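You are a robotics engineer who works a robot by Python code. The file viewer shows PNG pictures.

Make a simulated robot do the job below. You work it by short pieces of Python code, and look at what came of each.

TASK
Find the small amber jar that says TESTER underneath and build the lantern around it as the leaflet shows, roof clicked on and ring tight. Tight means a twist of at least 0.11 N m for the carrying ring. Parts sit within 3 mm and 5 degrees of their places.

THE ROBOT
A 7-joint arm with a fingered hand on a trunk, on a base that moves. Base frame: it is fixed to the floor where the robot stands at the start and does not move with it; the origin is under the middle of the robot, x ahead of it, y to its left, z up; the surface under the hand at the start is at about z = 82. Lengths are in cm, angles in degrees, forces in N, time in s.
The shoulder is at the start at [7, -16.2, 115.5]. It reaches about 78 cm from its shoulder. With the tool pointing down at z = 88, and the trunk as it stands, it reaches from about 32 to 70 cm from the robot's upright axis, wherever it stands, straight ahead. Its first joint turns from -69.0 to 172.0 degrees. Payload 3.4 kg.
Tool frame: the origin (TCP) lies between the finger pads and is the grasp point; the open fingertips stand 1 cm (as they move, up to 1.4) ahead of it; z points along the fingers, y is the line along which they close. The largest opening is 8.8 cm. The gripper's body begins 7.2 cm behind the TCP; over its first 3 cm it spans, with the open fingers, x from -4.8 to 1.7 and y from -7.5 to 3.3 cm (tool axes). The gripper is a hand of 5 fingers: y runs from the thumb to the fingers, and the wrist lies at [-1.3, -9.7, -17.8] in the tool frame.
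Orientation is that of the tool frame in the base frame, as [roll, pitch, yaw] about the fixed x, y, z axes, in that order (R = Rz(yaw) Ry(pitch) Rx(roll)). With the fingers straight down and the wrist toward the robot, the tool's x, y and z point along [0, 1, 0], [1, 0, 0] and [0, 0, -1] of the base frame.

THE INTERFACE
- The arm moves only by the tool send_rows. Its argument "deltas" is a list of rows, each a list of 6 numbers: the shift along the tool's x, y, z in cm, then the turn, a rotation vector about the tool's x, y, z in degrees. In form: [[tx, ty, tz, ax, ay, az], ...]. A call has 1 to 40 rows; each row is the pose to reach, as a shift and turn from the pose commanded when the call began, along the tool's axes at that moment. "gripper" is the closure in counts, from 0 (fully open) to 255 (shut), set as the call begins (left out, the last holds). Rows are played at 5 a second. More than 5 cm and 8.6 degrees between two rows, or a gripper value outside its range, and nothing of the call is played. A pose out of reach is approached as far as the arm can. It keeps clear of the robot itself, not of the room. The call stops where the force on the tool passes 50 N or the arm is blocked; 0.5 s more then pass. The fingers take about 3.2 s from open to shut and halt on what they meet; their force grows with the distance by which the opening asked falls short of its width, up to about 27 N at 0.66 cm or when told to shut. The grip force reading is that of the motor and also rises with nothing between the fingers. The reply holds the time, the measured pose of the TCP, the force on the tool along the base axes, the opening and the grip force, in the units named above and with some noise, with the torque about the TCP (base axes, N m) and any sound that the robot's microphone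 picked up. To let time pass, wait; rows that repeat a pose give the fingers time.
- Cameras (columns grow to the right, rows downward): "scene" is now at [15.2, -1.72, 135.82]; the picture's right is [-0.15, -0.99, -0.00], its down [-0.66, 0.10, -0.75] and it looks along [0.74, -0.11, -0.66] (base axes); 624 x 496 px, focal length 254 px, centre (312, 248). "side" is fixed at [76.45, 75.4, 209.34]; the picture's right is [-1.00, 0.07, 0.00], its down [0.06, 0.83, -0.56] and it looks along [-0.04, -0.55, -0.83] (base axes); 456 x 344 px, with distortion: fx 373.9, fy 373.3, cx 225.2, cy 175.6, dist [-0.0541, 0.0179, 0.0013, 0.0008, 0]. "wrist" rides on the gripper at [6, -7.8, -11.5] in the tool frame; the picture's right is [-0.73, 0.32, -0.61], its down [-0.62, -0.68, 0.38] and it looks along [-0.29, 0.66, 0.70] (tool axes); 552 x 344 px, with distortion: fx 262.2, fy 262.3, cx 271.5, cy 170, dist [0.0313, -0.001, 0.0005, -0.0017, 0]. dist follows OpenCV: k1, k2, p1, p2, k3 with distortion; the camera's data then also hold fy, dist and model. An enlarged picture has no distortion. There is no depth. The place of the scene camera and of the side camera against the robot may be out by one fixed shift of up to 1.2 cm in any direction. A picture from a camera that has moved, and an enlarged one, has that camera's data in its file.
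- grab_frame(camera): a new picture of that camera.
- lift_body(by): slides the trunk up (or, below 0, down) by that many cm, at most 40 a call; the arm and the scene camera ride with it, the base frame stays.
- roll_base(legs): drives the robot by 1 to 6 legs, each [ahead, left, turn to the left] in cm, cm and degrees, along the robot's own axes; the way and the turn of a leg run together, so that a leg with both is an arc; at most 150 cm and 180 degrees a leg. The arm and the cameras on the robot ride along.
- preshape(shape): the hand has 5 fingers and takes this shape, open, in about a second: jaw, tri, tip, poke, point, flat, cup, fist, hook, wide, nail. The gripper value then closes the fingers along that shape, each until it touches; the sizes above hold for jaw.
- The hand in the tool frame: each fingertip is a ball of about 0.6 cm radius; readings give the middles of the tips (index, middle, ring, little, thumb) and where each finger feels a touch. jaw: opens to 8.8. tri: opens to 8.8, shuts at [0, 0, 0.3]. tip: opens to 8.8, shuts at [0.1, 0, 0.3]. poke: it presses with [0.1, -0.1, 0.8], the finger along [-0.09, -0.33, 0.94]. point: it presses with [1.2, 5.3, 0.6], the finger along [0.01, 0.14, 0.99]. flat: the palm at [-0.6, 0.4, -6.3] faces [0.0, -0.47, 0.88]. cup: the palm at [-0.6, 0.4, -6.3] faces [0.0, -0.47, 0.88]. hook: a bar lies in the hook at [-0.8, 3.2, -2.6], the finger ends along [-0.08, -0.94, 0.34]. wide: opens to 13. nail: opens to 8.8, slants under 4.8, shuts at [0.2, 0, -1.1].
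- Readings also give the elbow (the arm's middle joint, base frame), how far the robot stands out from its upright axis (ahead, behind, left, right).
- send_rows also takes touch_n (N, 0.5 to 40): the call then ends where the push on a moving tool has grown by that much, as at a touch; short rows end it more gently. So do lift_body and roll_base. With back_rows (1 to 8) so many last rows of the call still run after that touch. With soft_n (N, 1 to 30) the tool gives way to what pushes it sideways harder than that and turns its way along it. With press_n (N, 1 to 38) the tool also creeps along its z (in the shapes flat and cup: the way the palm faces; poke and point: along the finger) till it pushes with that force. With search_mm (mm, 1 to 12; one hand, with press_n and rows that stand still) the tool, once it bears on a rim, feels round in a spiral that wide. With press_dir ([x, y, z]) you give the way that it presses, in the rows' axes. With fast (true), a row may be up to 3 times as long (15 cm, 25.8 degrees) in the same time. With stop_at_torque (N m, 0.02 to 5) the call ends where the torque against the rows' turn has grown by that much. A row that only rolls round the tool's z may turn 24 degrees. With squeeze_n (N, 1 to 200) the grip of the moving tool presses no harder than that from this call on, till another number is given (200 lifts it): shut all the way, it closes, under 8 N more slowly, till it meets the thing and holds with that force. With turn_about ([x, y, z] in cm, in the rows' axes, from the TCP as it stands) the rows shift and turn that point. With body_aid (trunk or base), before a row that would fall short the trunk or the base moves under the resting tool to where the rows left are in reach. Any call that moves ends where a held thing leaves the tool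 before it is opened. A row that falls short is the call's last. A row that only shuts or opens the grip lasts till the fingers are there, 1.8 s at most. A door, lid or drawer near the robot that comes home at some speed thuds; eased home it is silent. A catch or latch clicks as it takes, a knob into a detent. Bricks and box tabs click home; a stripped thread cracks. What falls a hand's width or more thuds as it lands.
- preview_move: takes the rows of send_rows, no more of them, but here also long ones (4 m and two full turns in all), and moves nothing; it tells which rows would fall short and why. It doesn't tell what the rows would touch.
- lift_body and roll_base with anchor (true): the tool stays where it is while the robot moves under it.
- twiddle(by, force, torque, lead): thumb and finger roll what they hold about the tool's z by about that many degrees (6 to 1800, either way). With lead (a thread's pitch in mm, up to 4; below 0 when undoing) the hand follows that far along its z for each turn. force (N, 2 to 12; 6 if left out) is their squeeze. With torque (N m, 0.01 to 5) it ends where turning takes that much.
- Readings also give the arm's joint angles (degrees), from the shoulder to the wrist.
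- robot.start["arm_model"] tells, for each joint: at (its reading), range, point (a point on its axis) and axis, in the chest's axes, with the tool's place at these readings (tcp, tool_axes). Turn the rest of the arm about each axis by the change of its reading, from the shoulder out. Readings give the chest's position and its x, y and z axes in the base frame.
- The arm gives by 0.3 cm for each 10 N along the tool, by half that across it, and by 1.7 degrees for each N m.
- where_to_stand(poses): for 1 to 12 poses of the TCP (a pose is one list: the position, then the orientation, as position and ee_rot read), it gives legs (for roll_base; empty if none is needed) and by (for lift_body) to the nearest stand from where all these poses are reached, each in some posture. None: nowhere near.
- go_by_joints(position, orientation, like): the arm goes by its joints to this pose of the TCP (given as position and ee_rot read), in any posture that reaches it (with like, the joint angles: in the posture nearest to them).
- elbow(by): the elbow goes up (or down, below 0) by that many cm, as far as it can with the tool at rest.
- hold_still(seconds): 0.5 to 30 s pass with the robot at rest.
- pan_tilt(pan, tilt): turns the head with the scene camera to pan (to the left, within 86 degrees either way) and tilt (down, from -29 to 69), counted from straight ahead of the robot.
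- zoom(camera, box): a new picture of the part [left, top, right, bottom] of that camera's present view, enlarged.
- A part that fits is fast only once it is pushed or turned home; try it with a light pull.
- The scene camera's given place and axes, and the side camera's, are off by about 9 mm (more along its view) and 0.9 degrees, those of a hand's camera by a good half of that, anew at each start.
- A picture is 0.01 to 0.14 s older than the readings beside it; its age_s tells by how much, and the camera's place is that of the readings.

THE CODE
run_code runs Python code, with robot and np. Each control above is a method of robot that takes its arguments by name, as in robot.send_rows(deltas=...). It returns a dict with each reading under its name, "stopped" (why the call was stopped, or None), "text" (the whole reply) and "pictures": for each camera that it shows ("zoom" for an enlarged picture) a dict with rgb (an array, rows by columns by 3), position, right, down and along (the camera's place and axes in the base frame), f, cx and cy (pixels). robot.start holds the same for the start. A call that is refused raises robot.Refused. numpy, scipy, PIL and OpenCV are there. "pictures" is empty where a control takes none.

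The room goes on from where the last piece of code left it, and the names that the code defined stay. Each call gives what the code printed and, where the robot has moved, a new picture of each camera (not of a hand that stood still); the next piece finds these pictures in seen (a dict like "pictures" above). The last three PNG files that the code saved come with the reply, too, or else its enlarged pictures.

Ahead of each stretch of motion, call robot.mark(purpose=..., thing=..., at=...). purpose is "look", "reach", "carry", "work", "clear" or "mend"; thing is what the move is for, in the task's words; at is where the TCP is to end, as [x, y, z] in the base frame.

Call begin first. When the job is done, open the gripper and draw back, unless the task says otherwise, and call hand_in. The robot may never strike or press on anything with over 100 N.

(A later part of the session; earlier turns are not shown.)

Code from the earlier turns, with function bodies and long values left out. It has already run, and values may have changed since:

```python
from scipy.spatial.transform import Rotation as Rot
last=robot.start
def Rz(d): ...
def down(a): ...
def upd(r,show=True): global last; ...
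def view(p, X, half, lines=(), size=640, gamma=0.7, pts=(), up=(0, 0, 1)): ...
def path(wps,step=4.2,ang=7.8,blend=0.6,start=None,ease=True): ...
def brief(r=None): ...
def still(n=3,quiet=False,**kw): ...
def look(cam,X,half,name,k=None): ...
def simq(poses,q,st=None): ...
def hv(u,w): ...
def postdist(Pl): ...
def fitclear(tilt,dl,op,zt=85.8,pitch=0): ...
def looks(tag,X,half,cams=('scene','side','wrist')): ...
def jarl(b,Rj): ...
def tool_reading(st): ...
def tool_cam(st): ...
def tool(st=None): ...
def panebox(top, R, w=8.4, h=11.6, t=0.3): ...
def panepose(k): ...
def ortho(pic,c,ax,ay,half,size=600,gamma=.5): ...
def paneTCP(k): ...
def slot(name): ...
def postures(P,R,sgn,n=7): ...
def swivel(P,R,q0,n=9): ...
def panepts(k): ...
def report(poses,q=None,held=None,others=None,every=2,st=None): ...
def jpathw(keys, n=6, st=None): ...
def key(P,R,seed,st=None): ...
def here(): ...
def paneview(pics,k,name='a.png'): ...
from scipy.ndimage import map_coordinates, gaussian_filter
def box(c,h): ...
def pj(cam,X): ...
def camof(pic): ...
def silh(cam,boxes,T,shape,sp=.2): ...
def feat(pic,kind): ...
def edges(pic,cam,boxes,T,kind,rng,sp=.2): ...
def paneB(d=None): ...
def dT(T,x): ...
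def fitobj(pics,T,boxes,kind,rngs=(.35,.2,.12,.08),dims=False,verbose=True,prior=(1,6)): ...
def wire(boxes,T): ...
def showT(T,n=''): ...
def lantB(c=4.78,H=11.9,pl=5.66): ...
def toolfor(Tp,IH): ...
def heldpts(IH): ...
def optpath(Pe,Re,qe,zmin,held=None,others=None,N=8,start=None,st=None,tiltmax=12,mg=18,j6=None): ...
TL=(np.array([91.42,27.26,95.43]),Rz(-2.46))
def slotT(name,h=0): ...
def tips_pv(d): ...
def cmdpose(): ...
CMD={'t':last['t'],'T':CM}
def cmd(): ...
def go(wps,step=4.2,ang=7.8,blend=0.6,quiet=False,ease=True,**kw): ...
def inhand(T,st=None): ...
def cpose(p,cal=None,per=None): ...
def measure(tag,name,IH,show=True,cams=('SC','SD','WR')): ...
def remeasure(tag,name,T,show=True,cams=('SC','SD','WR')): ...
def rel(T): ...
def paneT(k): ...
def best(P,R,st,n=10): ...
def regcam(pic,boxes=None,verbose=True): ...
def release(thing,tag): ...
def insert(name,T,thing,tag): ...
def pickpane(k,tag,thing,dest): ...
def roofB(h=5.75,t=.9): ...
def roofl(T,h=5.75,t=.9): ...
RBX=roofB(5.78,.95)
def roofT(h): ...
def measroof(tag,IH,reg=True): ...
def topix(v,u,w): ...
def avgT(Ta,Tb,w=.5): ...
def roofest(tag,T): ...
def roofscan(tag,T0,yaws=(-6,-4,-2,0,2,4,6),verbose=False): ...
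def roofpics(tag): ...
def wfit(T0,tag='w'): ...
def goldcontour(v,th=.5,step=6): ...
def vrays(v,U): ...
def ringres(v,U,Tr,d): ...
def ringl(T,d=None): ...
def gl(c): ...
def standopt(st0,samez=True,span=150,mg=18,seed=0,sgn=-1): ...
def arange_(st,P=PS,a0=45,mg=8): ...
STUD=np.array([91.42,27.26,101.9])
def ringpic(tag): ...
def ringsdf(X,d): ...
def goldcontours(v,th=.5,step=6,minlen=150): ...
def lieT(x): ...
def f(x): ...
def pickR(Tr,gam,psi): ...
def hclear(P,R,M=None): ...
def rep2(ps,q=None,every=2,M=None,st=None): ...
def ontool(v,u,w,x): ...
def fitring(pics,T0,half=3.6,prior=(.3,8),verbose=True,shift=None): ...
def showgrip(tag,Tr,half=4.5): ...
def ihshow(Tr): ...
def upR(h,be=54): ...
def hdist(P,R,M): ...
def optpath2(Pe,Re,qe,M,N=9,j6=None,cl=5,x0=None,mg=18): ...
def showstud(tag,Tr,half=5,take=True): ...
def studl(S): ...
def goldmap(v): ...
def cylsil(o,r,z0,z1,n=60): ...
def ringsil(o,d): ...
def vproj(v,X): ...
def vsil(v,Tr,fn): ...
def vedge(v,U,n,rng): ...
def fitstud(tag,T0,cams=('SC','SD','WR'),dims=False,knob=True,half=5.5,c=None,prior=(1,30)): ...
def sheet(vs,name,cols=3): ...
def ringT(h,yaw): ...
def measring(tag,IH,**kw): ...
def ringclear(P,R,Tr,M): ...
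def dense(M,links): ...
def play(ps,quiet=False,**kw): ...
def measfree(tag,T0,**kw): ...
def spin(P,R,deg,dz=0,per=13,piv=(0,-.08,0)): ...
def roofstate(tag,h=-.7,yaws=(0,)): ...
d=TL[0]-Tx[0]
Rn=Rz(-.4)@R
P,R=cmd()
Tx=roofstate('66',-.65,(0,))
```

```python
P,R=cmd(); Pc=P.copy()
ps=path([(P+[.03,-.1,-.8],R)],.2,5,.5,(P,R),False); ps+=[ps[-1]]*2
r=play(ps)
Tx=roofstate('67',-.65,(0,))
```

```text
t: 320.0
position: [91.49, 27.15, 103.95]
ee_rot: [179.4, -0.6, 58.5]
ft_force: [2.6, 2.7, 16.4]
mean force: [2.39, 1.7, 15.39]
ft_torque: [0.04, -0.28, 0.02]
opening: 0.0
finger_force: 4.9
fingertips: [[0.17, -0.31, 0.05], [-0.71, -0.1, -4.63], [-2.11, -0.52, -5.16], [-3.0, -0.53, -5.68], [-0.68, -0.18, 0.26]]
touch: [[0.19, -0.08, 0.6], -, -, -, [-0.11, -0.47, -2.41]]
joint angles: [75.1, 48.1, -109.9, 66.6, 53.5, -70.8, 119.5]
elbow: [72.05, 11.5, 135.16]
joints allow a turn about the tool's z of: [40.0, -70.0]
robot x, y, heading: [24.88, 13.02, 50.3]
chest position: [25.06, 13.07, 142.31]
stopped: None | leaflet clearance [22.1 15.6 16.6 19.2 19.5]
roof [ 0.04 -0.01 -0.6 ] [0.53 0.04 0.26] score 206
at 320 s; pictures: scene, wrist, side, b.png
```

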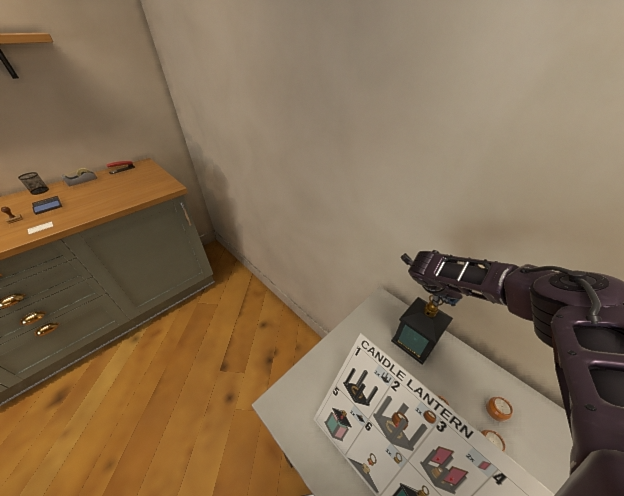

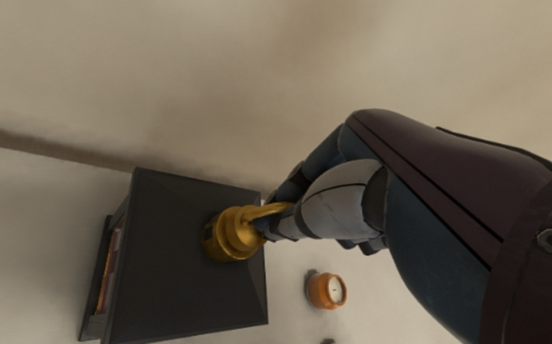

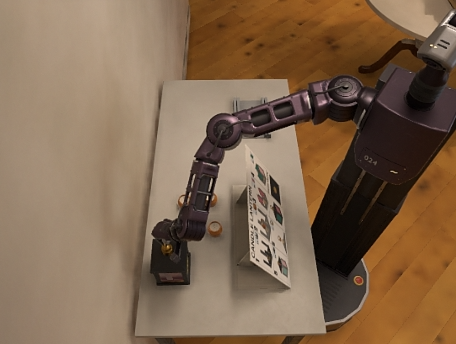

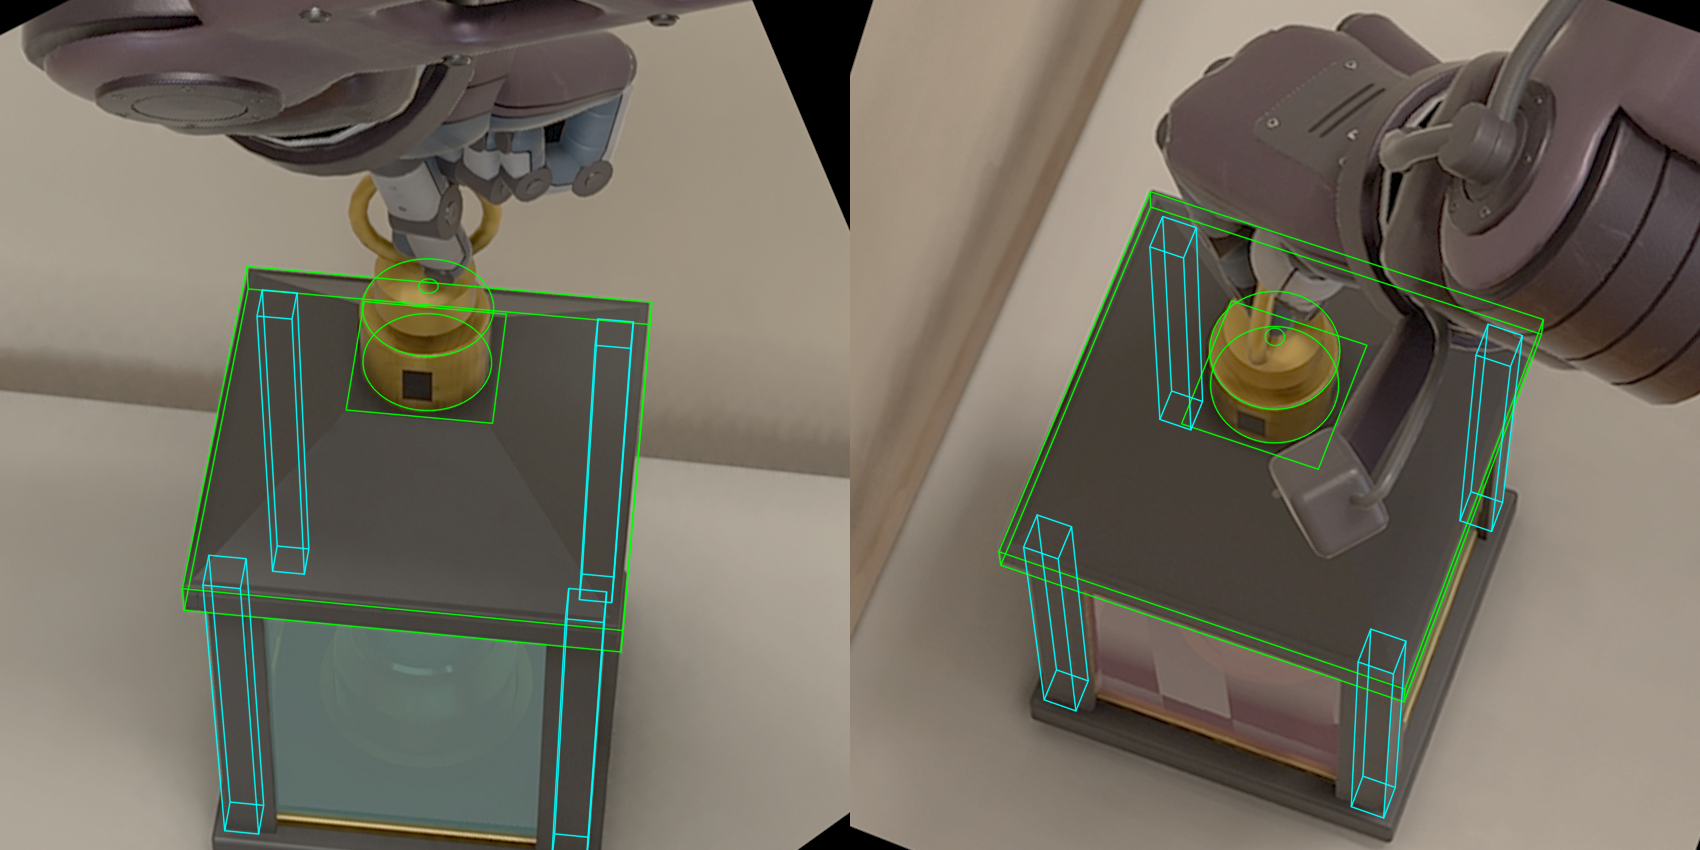

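```python
for tg in('56','R18','57','58','59','60','65','66','67'):
    pics=['SC'+tg,'SD'+tg]
    for pr in((1,6),(.5,.05)):
        Tf=fitobj(pics,roofT(-.62),RBX,'dark',(.2,.12,.08),verbose=False,prior=pr)
        print(tg,(TL[1].T@(Tf[0]-TL[0])).round(3).tolist(),np.degrees(Rot.from_matrix(TL[1].T@Tf[1]).as_rotvec()),end=' | ')
    print()
cs=[TL[0]+TL[1]@[-5.4,-5.4,-.5],TL[0]+TL[1]@[-5.4,5.4,-.5]]
L=[(l,(0,255,0)) for l in roofl(roofT(-.68),5.78,.95)[:12]]
sheet([view('SC'+tg,cs[0],1.5,L,390,.45) for tg in('R18','59','60','66','67')]+[view('SC'+tg,cs[1],1.5,L,390,.45) for tg in('R18','59','60','66','67')]+[view('SD'+tg,cs[1],1.5,L,390,.45) for tg in('R18','59','60','66','67')],'a.png',5)
```

```text
56 [-0.041, -0.059, -0.711] [ 0.23 -0.11  0.02] | 56 [-0.042, -0.058, -0.709] [ 0.07 -0.05 -0.01] | 
R18 [-0.025, -0.038, -0.698] [0.46 0.   0.16] | R18 [-0.023, -0.041, -0.699] [ 0.16 -0.01  0.06] | 
57 [-0.013, -0.048, -0.479] [ 0.07  0.76 -0.1 ] | 57 [-0.013, -0.049, -0.479] [ 0.01  0.7  -0.09] | 
58 [-0.009, -0.058, -0.64] [ 0.58  0.03 -0.11] | 58 [-0.009, -0.059, -0.639] [ 0.52  0.02 -0.11] | 
59 [-0.026, -0.055, -0.65] [ 0.56  0.01 -0.1 ] | 59 [-0.026, -0.057, -0.649] [ 0.53  0.02 -0.07] | 
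60 [-0.066, -0.041, -0.672] [0.15 0.08 0.23] | 60 [-0.067, -0.044, -0.669] [0.52 0.03 0.35] | 
65 [0.015, -0.004, -0.551] [ 0.53 -1.21  0.46] | 65 [0.017, -0.005, -0.555] [ 0.11 -1.17  0.33] | 
66 [0.032, 0.023, -0.538] [0.31 0.11 0.41] | 66 [0.033, 0.02, -0.54] [0.06 0.07 0.32] | 
67 [0.035, -0.009, -0.599] [0.36 0.02 0.19] | 67 [0.036, -0.004, -0.599] [0.57 0.02 0.26] |
at 320 s; pictures: a.png
```

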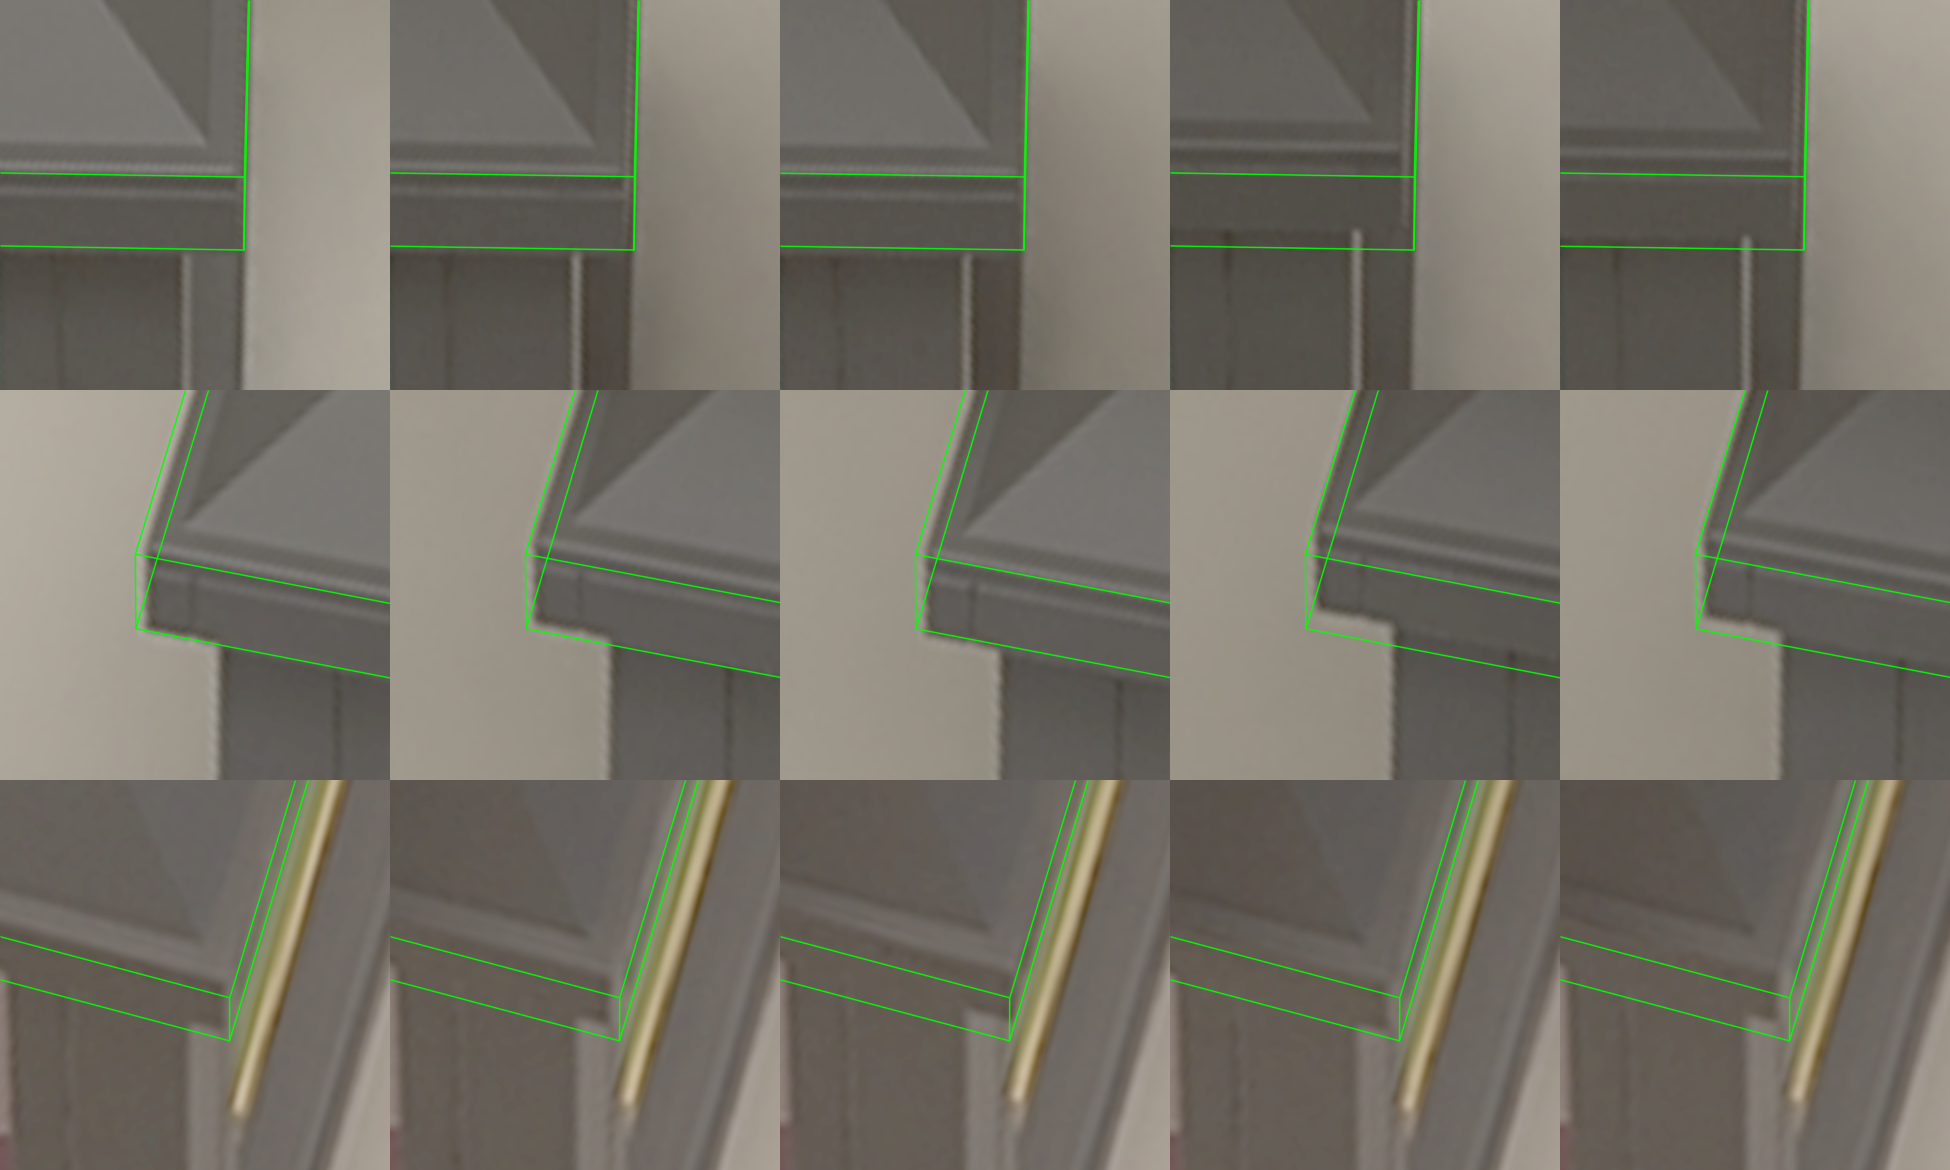

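```python
P,R=cmd()
P1=Pc+[.05,0,1.0]
r=play(path([(P1,down(-25))],.5,3,.5,(P,R),False),quiet=True); print(r['position'],r['ft_force'],r['stopped'])
r=play([(P1,down(-25))]*2+path([(np.array([91.45,27.25,108.3]),down(-5))],1.2,6,.5,(P1,down(-25)),True),gripper=170,quiet=True); print(r['position'],r['ft_force'],r['stopped'])
r=upd(robot.preshape(shape='jaw'),False); CMD['t']=last['t']; brief()
def findring(tag,h=-.5,take=True,yaws=np.arange(0,180,6)):
    if take: looks(tag,STUD+[0,0,1.5],8.5,('scene','side')); look('wrist',STUD+[0,0,2.5],6.5,'WR'+tag,4)
    vv=[view(k+tag,STUD+[0,0,2],5.5,size=700) for k in('SC','SD','WR')]; t=np.radians(np.arange(-20,201,5)); sc=[]
    for y in yaws:
        X=STUD+[0,0,h]+np.c_[1.69*np.cos(t),0*t,3.16+1.69*np.sin(t)]@Rz(y).T; s=0
        for v,o in zip(vv,[(5,-7),(0,-2),(3,0)]):
            U=vproj(v,X)+o; s+=np.clip(map_coordinates(goldmap(v),[U[:,1],U[:,0]],order=1),.3,.8).mean()
        sc.append(s)
    return fitstud(tag,ringT(h,yaws[int(np.argmax(sc))]),c=STUD+[0,0,2],prior=(.3,3))
Tg=findring('R31',-.4); Tx=roofstate('68',-.55)
```

```text
[91.36, 27.14, 104.88] [-0.9, -0.8, -2.9] None
[91.38, 27.24, 108.4] [0.6, 0.4, -0.1] None
t: 325.1
position: [91.38, 27.21, 108.37]
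ee_rot: [180.0, 0.4, 84.8]
ft_force: [0.2, 0.1, 0.4]
ft_torque: [-0.01, 0.02, -0.02]
opening: 8.55
finger_force: 0.0
fingertips: [[0.56, 4.76, 0.27], [-0.92, 4.74, 0.3], [-2.32, 4.22, 0.19], [-3.55, 3.94, -1.21], [-0.02, -5.03, 0.1]]
joint angles: [81.4, 59.8, -110.3, 83.3, 46.5, -62.5, 100.5]
elbow: [72.47, 5.52, 138.17]
robot x, y, heading: [24.88, 13.02, 50.3]
chest position: [25.34, 12.95, 142.3]
stopped: None | leaflet clearance [25.1 18.6 19.3 18.1 18.4]
nut bottom - stud top [-0.026, -0.035, -0.378] tilt [-0.   0.4] loop heading 93.4 | n [140, 51, 175] mad 0.015 off [ 0.07 -0.12  0.01 -0.1   0.07 -0.01] 
roof [-0.07 -0.02 -0.54] [ 0.17 -0.01  0.09] score 222
at 325 s; pictures: scene, wrist, side, a.png, b.png
```

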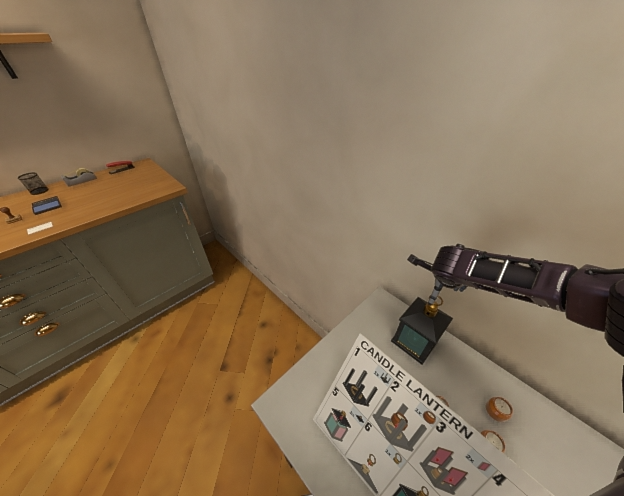

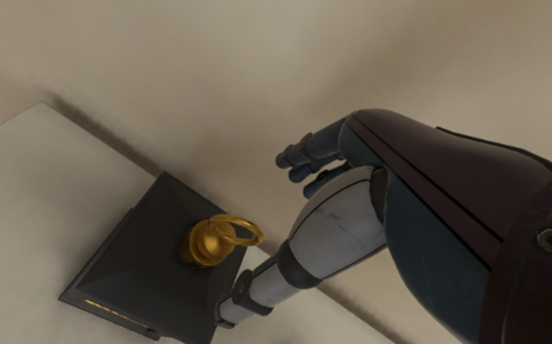

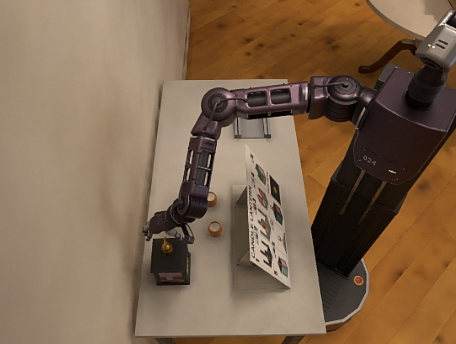

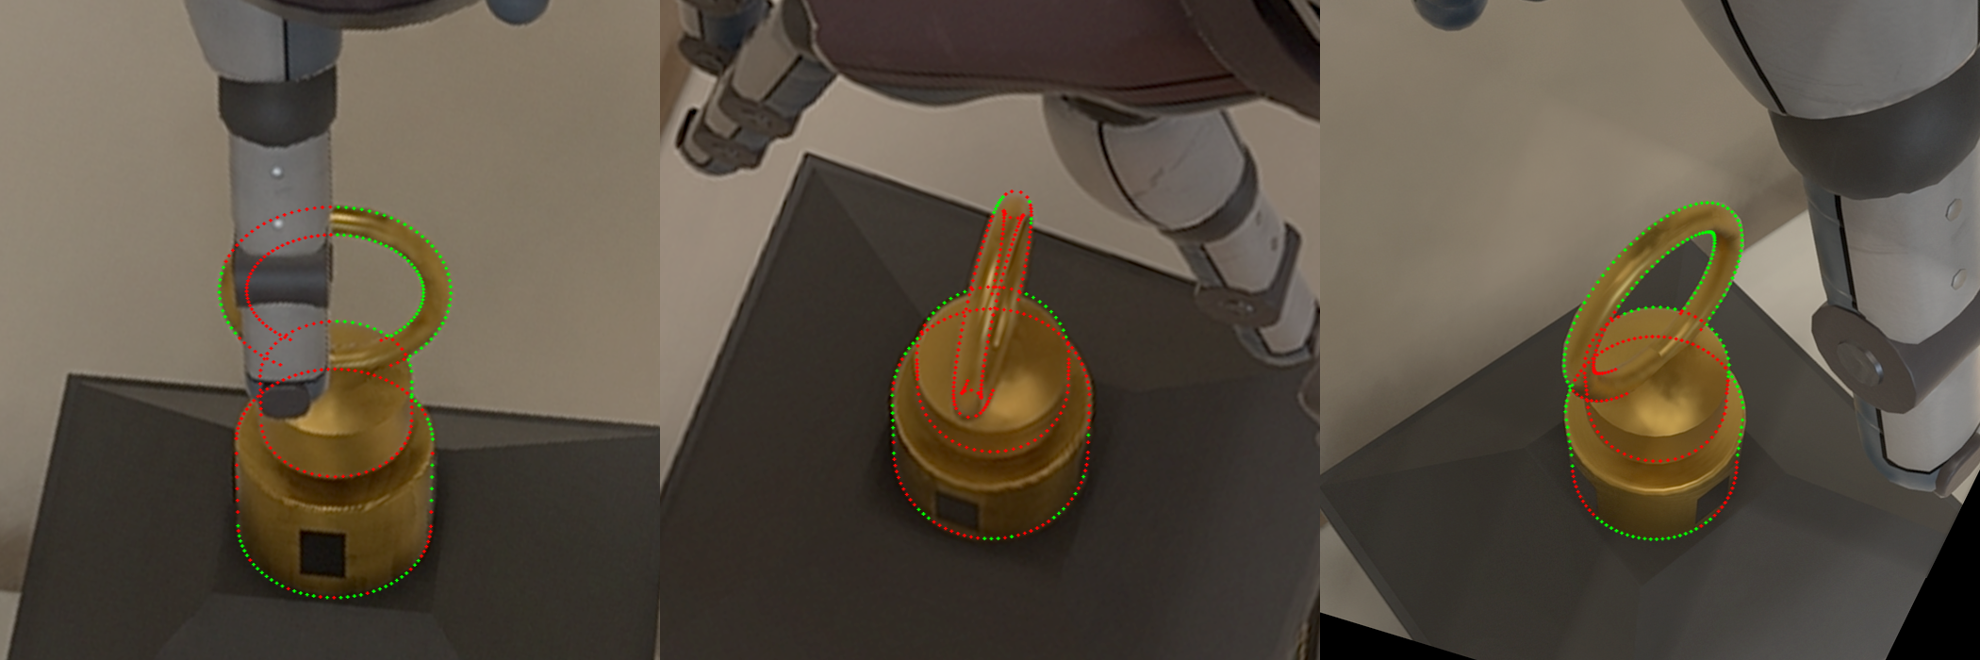

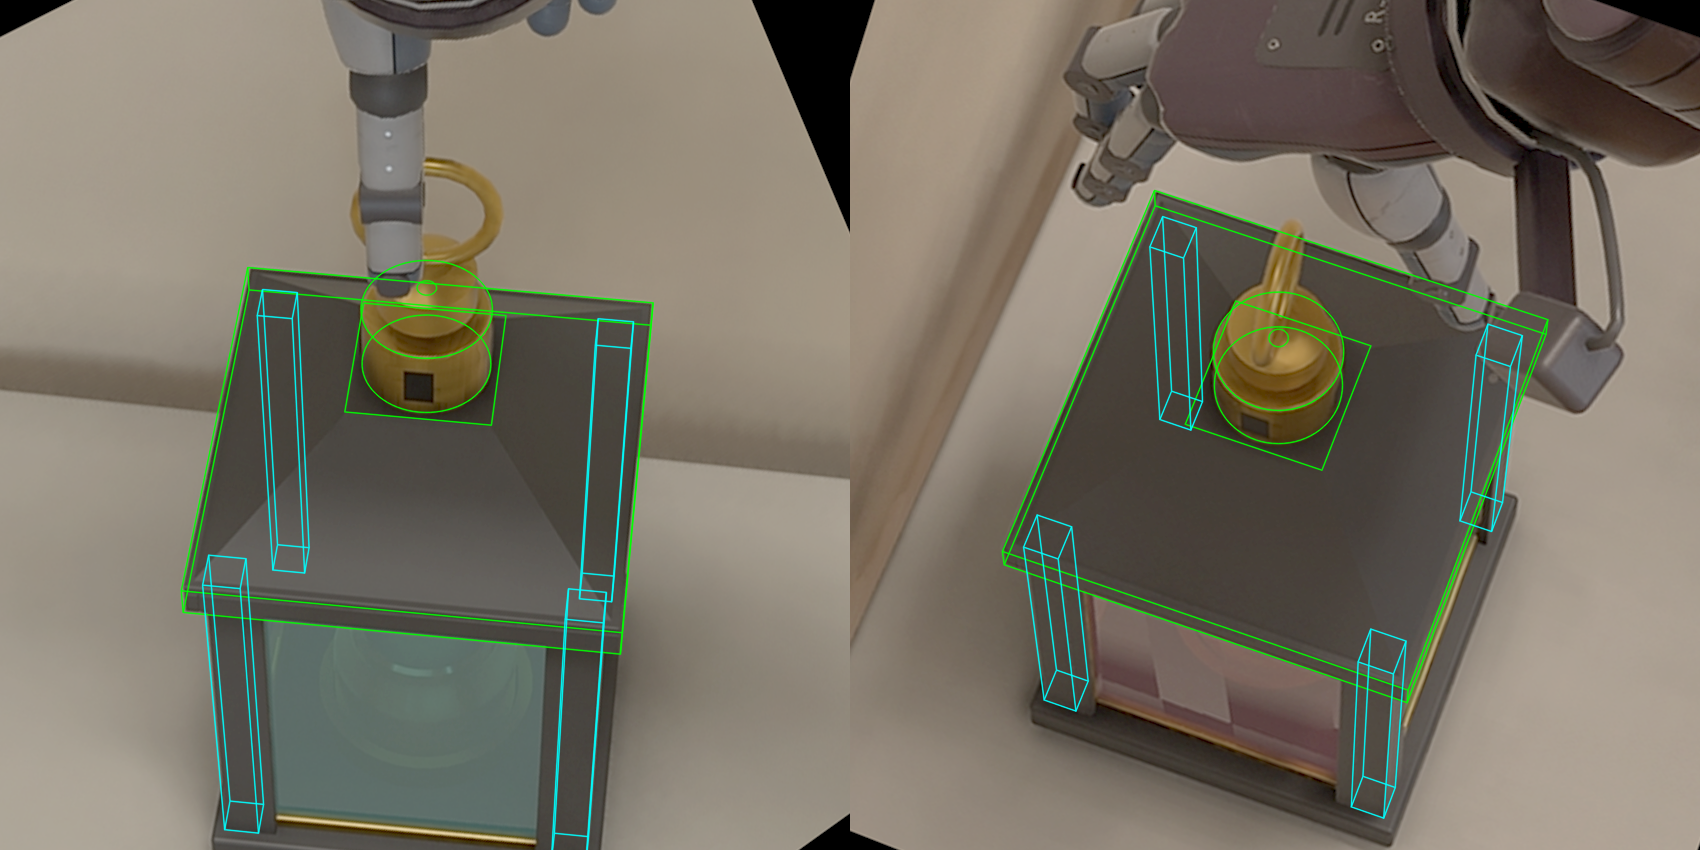

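```python
Rk=down(3); Pk=np.array([91.42,27.25,100.8])-Rk@[-.2,.08,0]
robot.mark(purpose='mend',thing='roof',at=Pk.round(1).tolist())
r=go([(Pk+[0,0,4],Rk),(Pk,Rk)],step=.5,ang=2,gripper=110,touch_n=2.5)
P,R=tool(); print('knob in tool',R.T@(STUD-[0,0,.75]-P))
Tg=findring('R32',-.4,yaws=[93])
```

```text
t: 328.9
position: [91.38, 27.5, 100.89]
ee_rot: [-179.9, 0.0, 93.2]
ft_force: [-0.7, -0.1, -0.2]
ft_torque: [-0.04, 0.02, -0.01]
opening: 5.09
finger_force: 0.1
fingertips: [[0.49, 3.11, 0.3], [-0.91, 3.07, 0.33], [-2.32, 3.18, -0.07], [-3.48, 2.91, -0.87], [0.0, -3.13, 0.33]]
joint angles: [72.2, 55.0, -112.6, 73.6, 41.1, -47.7, 100.9]
elbow: [72.08, 7.43, 135.24]
joints allow a turn about the tool's z of: [70.0, -40.0]
robot x, y, heading: [24.88, 13.02, 50.3]
chest position: [25.4, 13.01, 142.11]
stopped: None | leaflet clearance [21.7 13.6 14.6 13.8 19.2]
knob in tool [-0.24  0.03 -0.26]
nut bottom - stud top [-0.281, 0.536, -0.163] tilt [ 0.1 -8.4] loop heading 90.3 | n [29, 36, 116] mad 0.011 off [ 0.04 -0.15  0.03  0.   -0.03 -0.11]
at 329 s; pictures: scene, wrist, side, a.png
```

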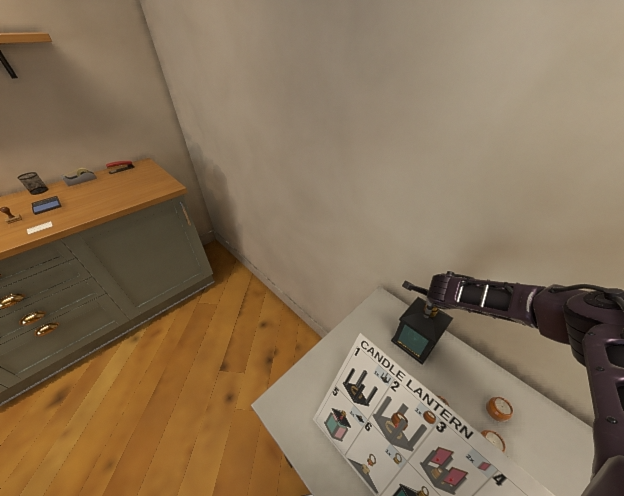

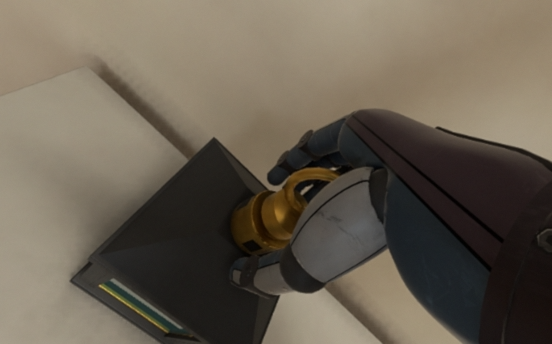

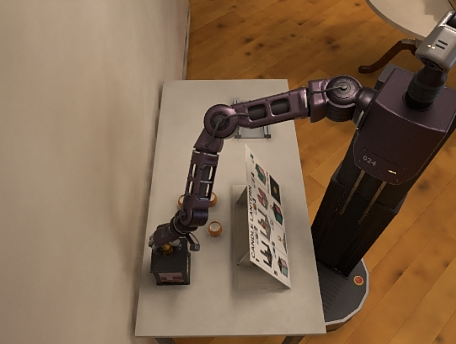

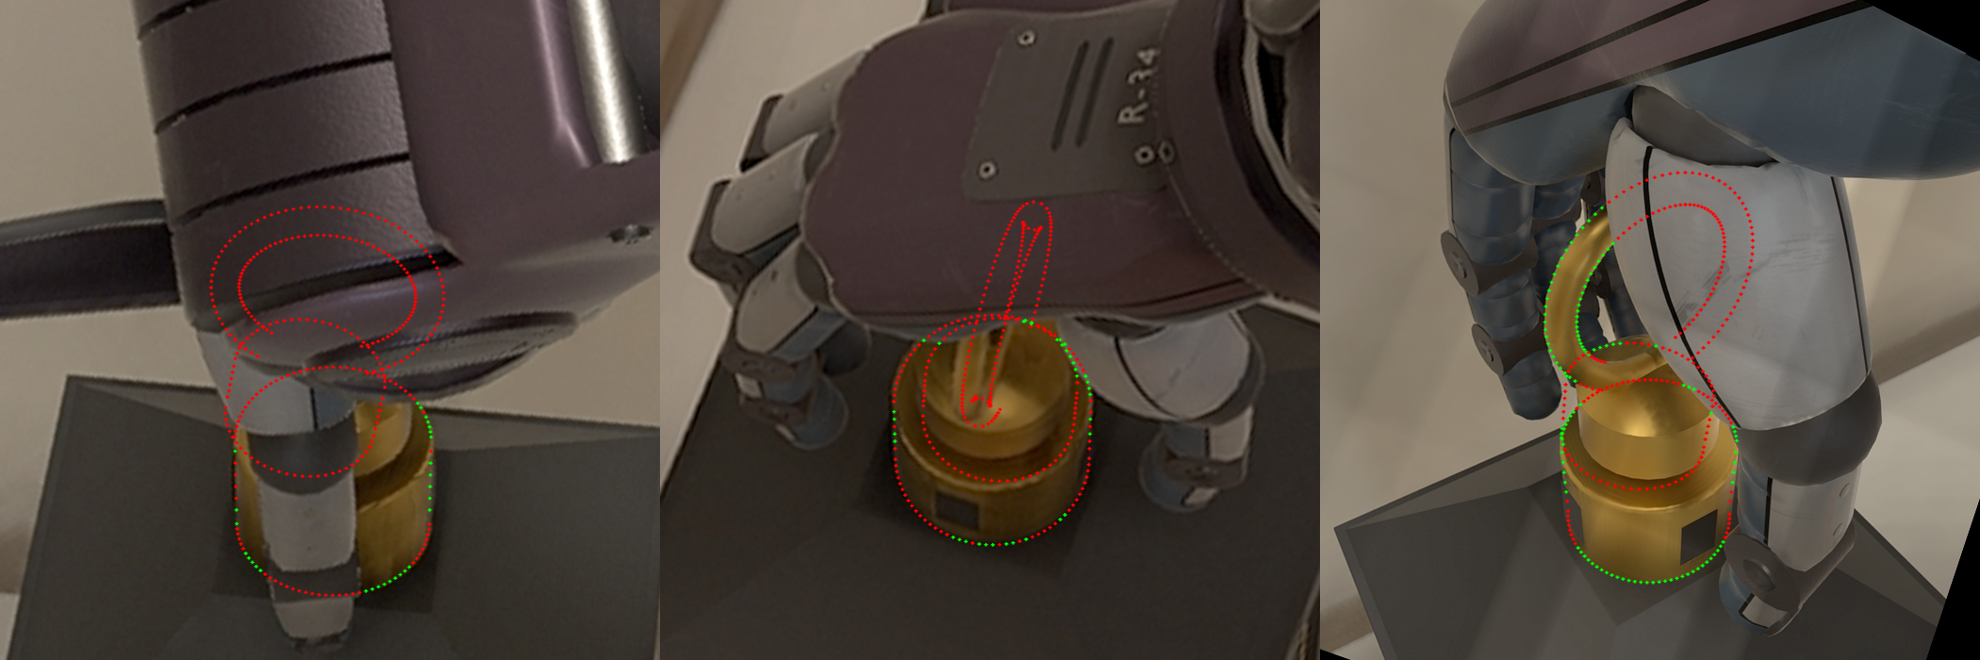

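```python
P,R=cmd()
r=play([(P+[-.04,-.05,-.12],R),(P+[-.04,-.05,-.25],R)],touch_n=2.5,quiet=True); print(r['position'],r['ft_force'],r['stopped'])
r=still(3,gripper=255,squeeze_n=20); CMD['t']=last['t'] if r['stopped'] is None else -1
Tx=roofstate('69',-.55)
```

```text
[91.33, 27.35, 100.74] [-1.2, -0.1, -0.4] None
t: 331.6
position: [91.37, 27.36, 100.73]
ee_rot: [-179.8, 0.0, 93.0]
ft_force: [1.2, -0.5, -0.2]
mean force: [0.57, 0.12, 0.22]
ft_torque: [-0.04, -0.02, -0.02]
opening: 2.58
finger_force: 13.6
fingertips: [[0.63, 1.88, 0.29], [-0.92, 2.03, 0.33], [-2.35, 1.25, 0.02], [-3.59, 3.16, -0.96], [0.07, -2.0, 0.13]]
touch: [[0.44, 1.58, 0.28], [-0.79, 1.56, 0.35], -, -, [0.0, -1.57, 0.26]]
joint angles: [71.8, 54.8, -112.6, 73.2, 40.9, -47.4, 101.1]
elbow: [72.2, 7.29, 134.69]
joints allow a turn about the tool's z of: [60.0, -40.0]
robot x, y, heading: [24.88, 13.02, 50.3]
chest position: [25.42, 13.0, 142.11]
stopped: None | leaflet clearance [21.6 13.5 14.5 13.7 19.2]
roof [-0.05 -0.03 -0.59] [ 0.05 -0.05  0.15] score 170
at 332 s; pictures: scene, wrist, side, b.png
```

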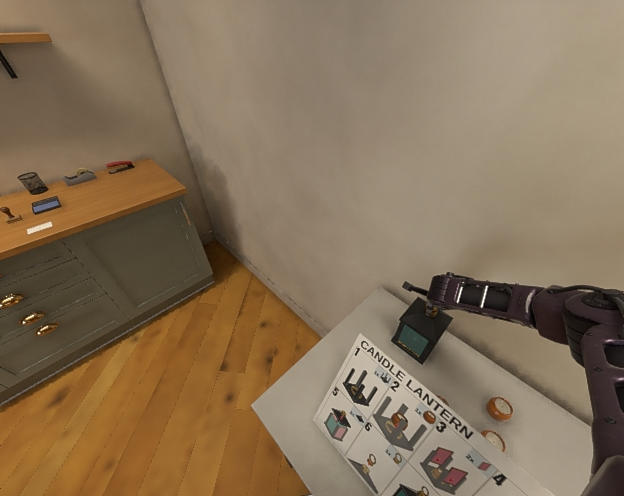

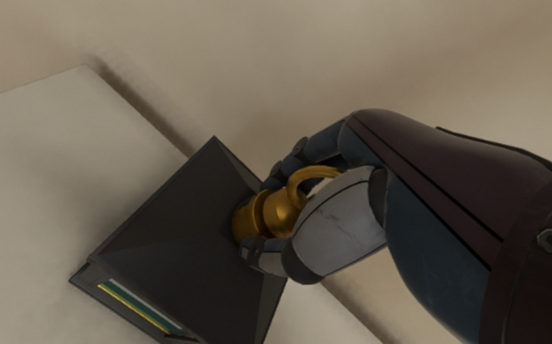

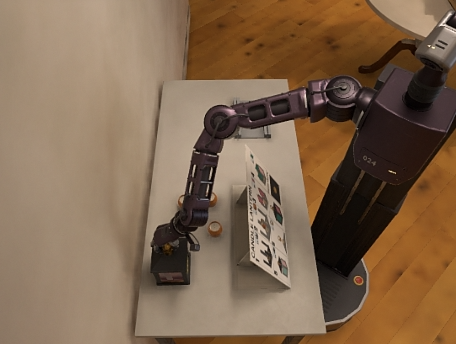

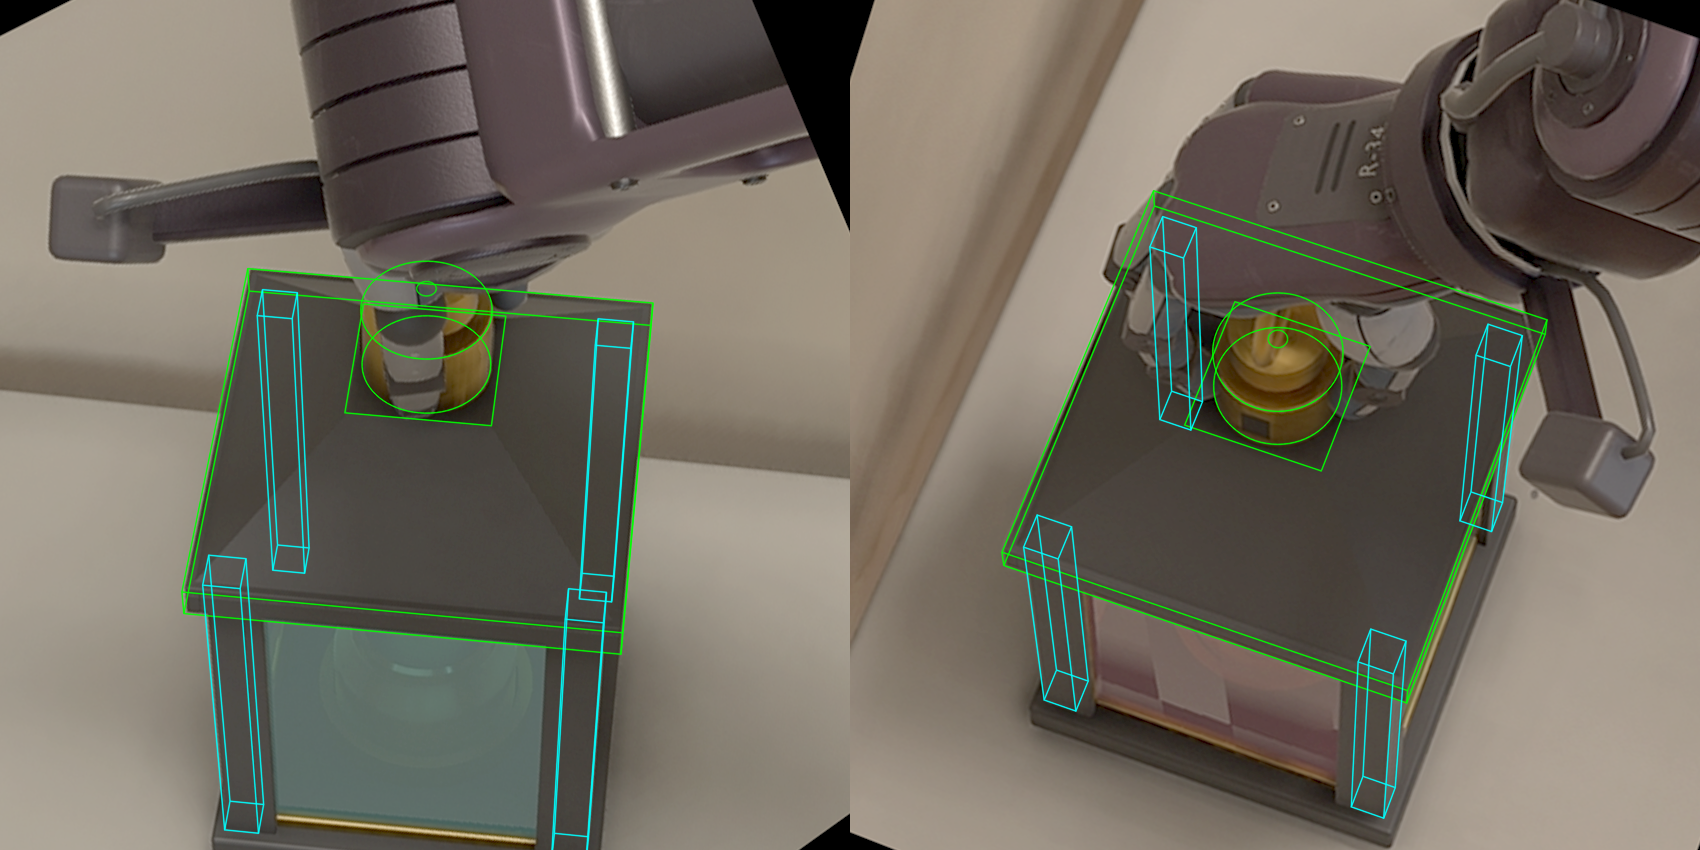

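```python
P,R=cmd(); Pk0=P.copy()
r=go([(P+[.04,0,-.8],R)],step=.13,ease=False,touch_n=17)
Tx=roofstate('70',-.65)
```

```text
t: 333.3
position: [91.35, 27.49, 100.38]
ee_rot: [179.9, -0.1, 93.0]
ft_force: [1.9, -0.2, 11.3]
ft_torque: [0.0, -0.09, -0.01]
opening: 2.49
finger_force: 20.1
fingertips: [[0.63, 1.88, 0.29], [-1.02, 1.99, 0.39], [-2.35, 1.25, 0.02], [-3.63, 3.01, -0.96], [0.06, -1.89, 0.19]]
touch: [[0.51, 1.61, 0.37], [-0.93, 1.67, 0.44], -, -, [0.01, -1.58, 0.16]]
joint angles: [71.6, 53.9, -113.8, 71.7, 40.7, -46.0, 102.3]
elbow: [72.34, 7.72, 134.83]
joints allow a turn about the tool's z of: [60.0, -90.0]
robot x, y, heading: [24.88, 13.02, 50.3]
chest position: [25.12, 13.13, 142.35]
heard: snap
stopped: None | leaflet clearance [21.5 13.1 14.1 13.5 19.1]
roof [ 0.   -0.01 -0.67] [0.25 0.02 0.27] score 177
at 333 s; pictures: scene, wrist, side, b.png
```

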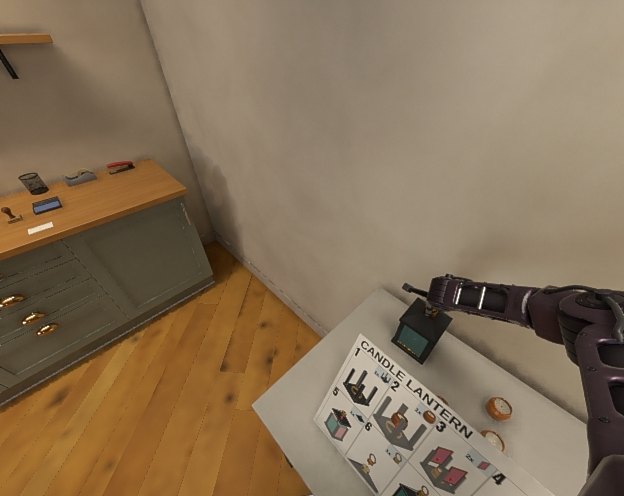

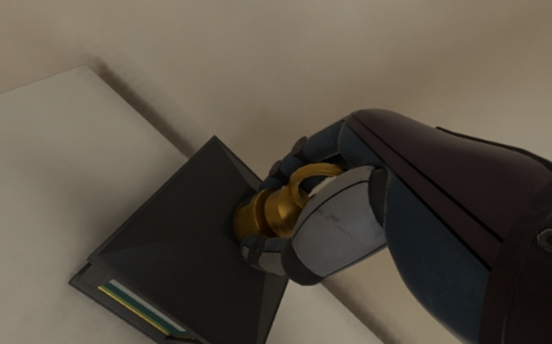

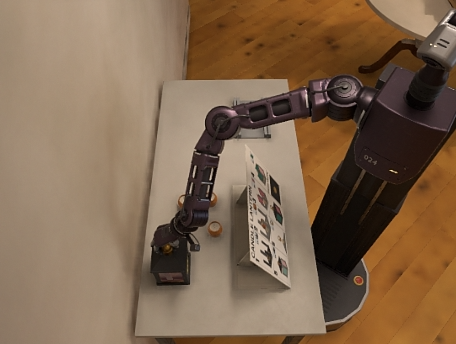

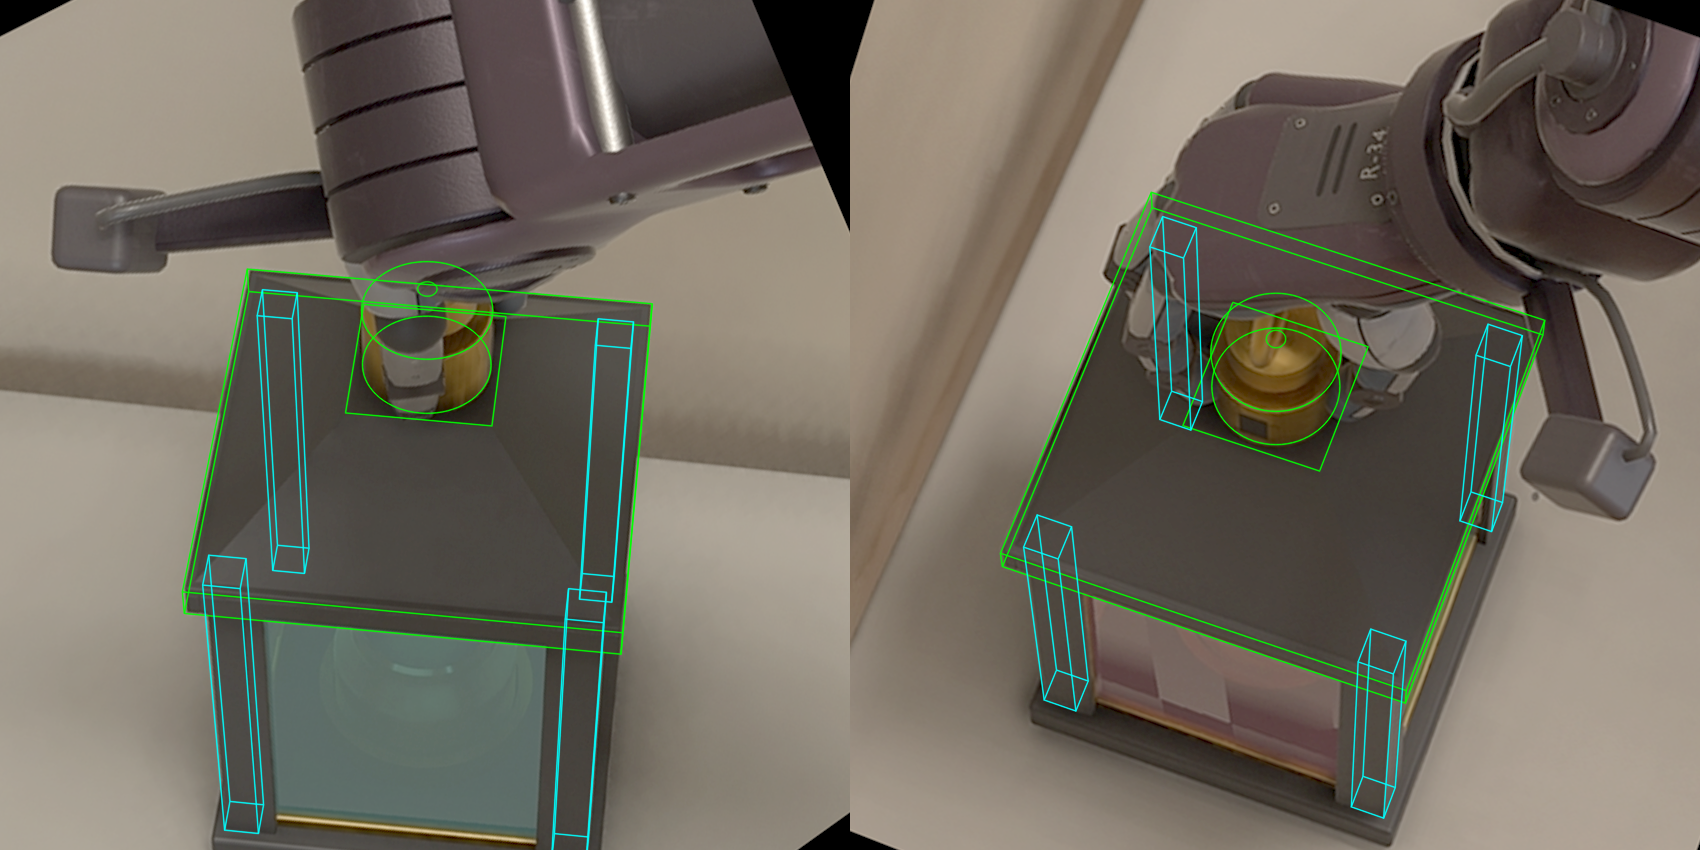

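```python
P,R=cmd()
ps=path([(Pk0+[0,0,.08],R)],.25,5,.5,(P,R),False); ps+=[ps[-1]]*2
r=play(ps)
ok=r['mean force'][2]<-2.8 and 'heard' not in r['text']; print('holds',ok)
THB=np.array([0,-3.1,.25]); AX0=np.array([91.42,27.25,105.05])
def dialT(phi,a=75,rho=1.55,dz=0): return (AX0+[rho*np.cos(np.radians(phi)),rho*np.sin(np.radians(phi)),dz]-down(a)@THB,down(a))
if ok:
    P,R=cmd(); Pn=P-[0,0,.2]
    robot.mark(purpose='reach',thing='carrying ring',at=dialT(165)[0].round(1).tolist())
    ps=[(Pn,R)]*3+path([(Pn+[0,0,3],down(10)),dialT(185,35,2.6),dialT(165)],1.5,8,.6,(Pn,R),True)
    r=play(ps,gripper=110)
    Tg=findring('R33',-.5)
    print(simq([dialT(p) for p in range(165,-200,-20)],np.array(last['joint angles'])))
```

```text
t: 334.9
position: [91.35, 27.39, 100.52]
ee_rot: [-179.9, 0.0, 93.2]
ft_force: [2.1, 1.4, 0.5]
mean force: [2.07, 1.47, -0.01]
ft_torque: [0.0, -0.04, -0.01]
opening: 2.44
finger_force: 20.0
fingertips: [[0.53, 1.96, 0.3], [-0.87, 1.99, 0.4], [-2.35, 1.25, 0.02], [-3.58, 2.91, -1.0], [0.06, -1.89, 0.19]]
touch: [[0.43, 1.64, 0.22], [-0.77, 1.75, 0.4], -, -, [0.02, -1.56, 0.18]]
joint angles: [72.1, 54.5, -113.6, 73.0, 40.8, -47.0, 101.9]
elbow: [72.1, 7.41, 135.34]
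joints allow a turn about the tool's z of: [70.0, -40.0]
robot x, y, heading: [24.88, 13.02, 50.3]
chest position: [25.58, 12.99, 142.34]
stopped: None | leaflet clearance [21.8 13.6 14.6 13.9 19.3]
holds False
at 335 s; pictures: scene, wrist, side
```

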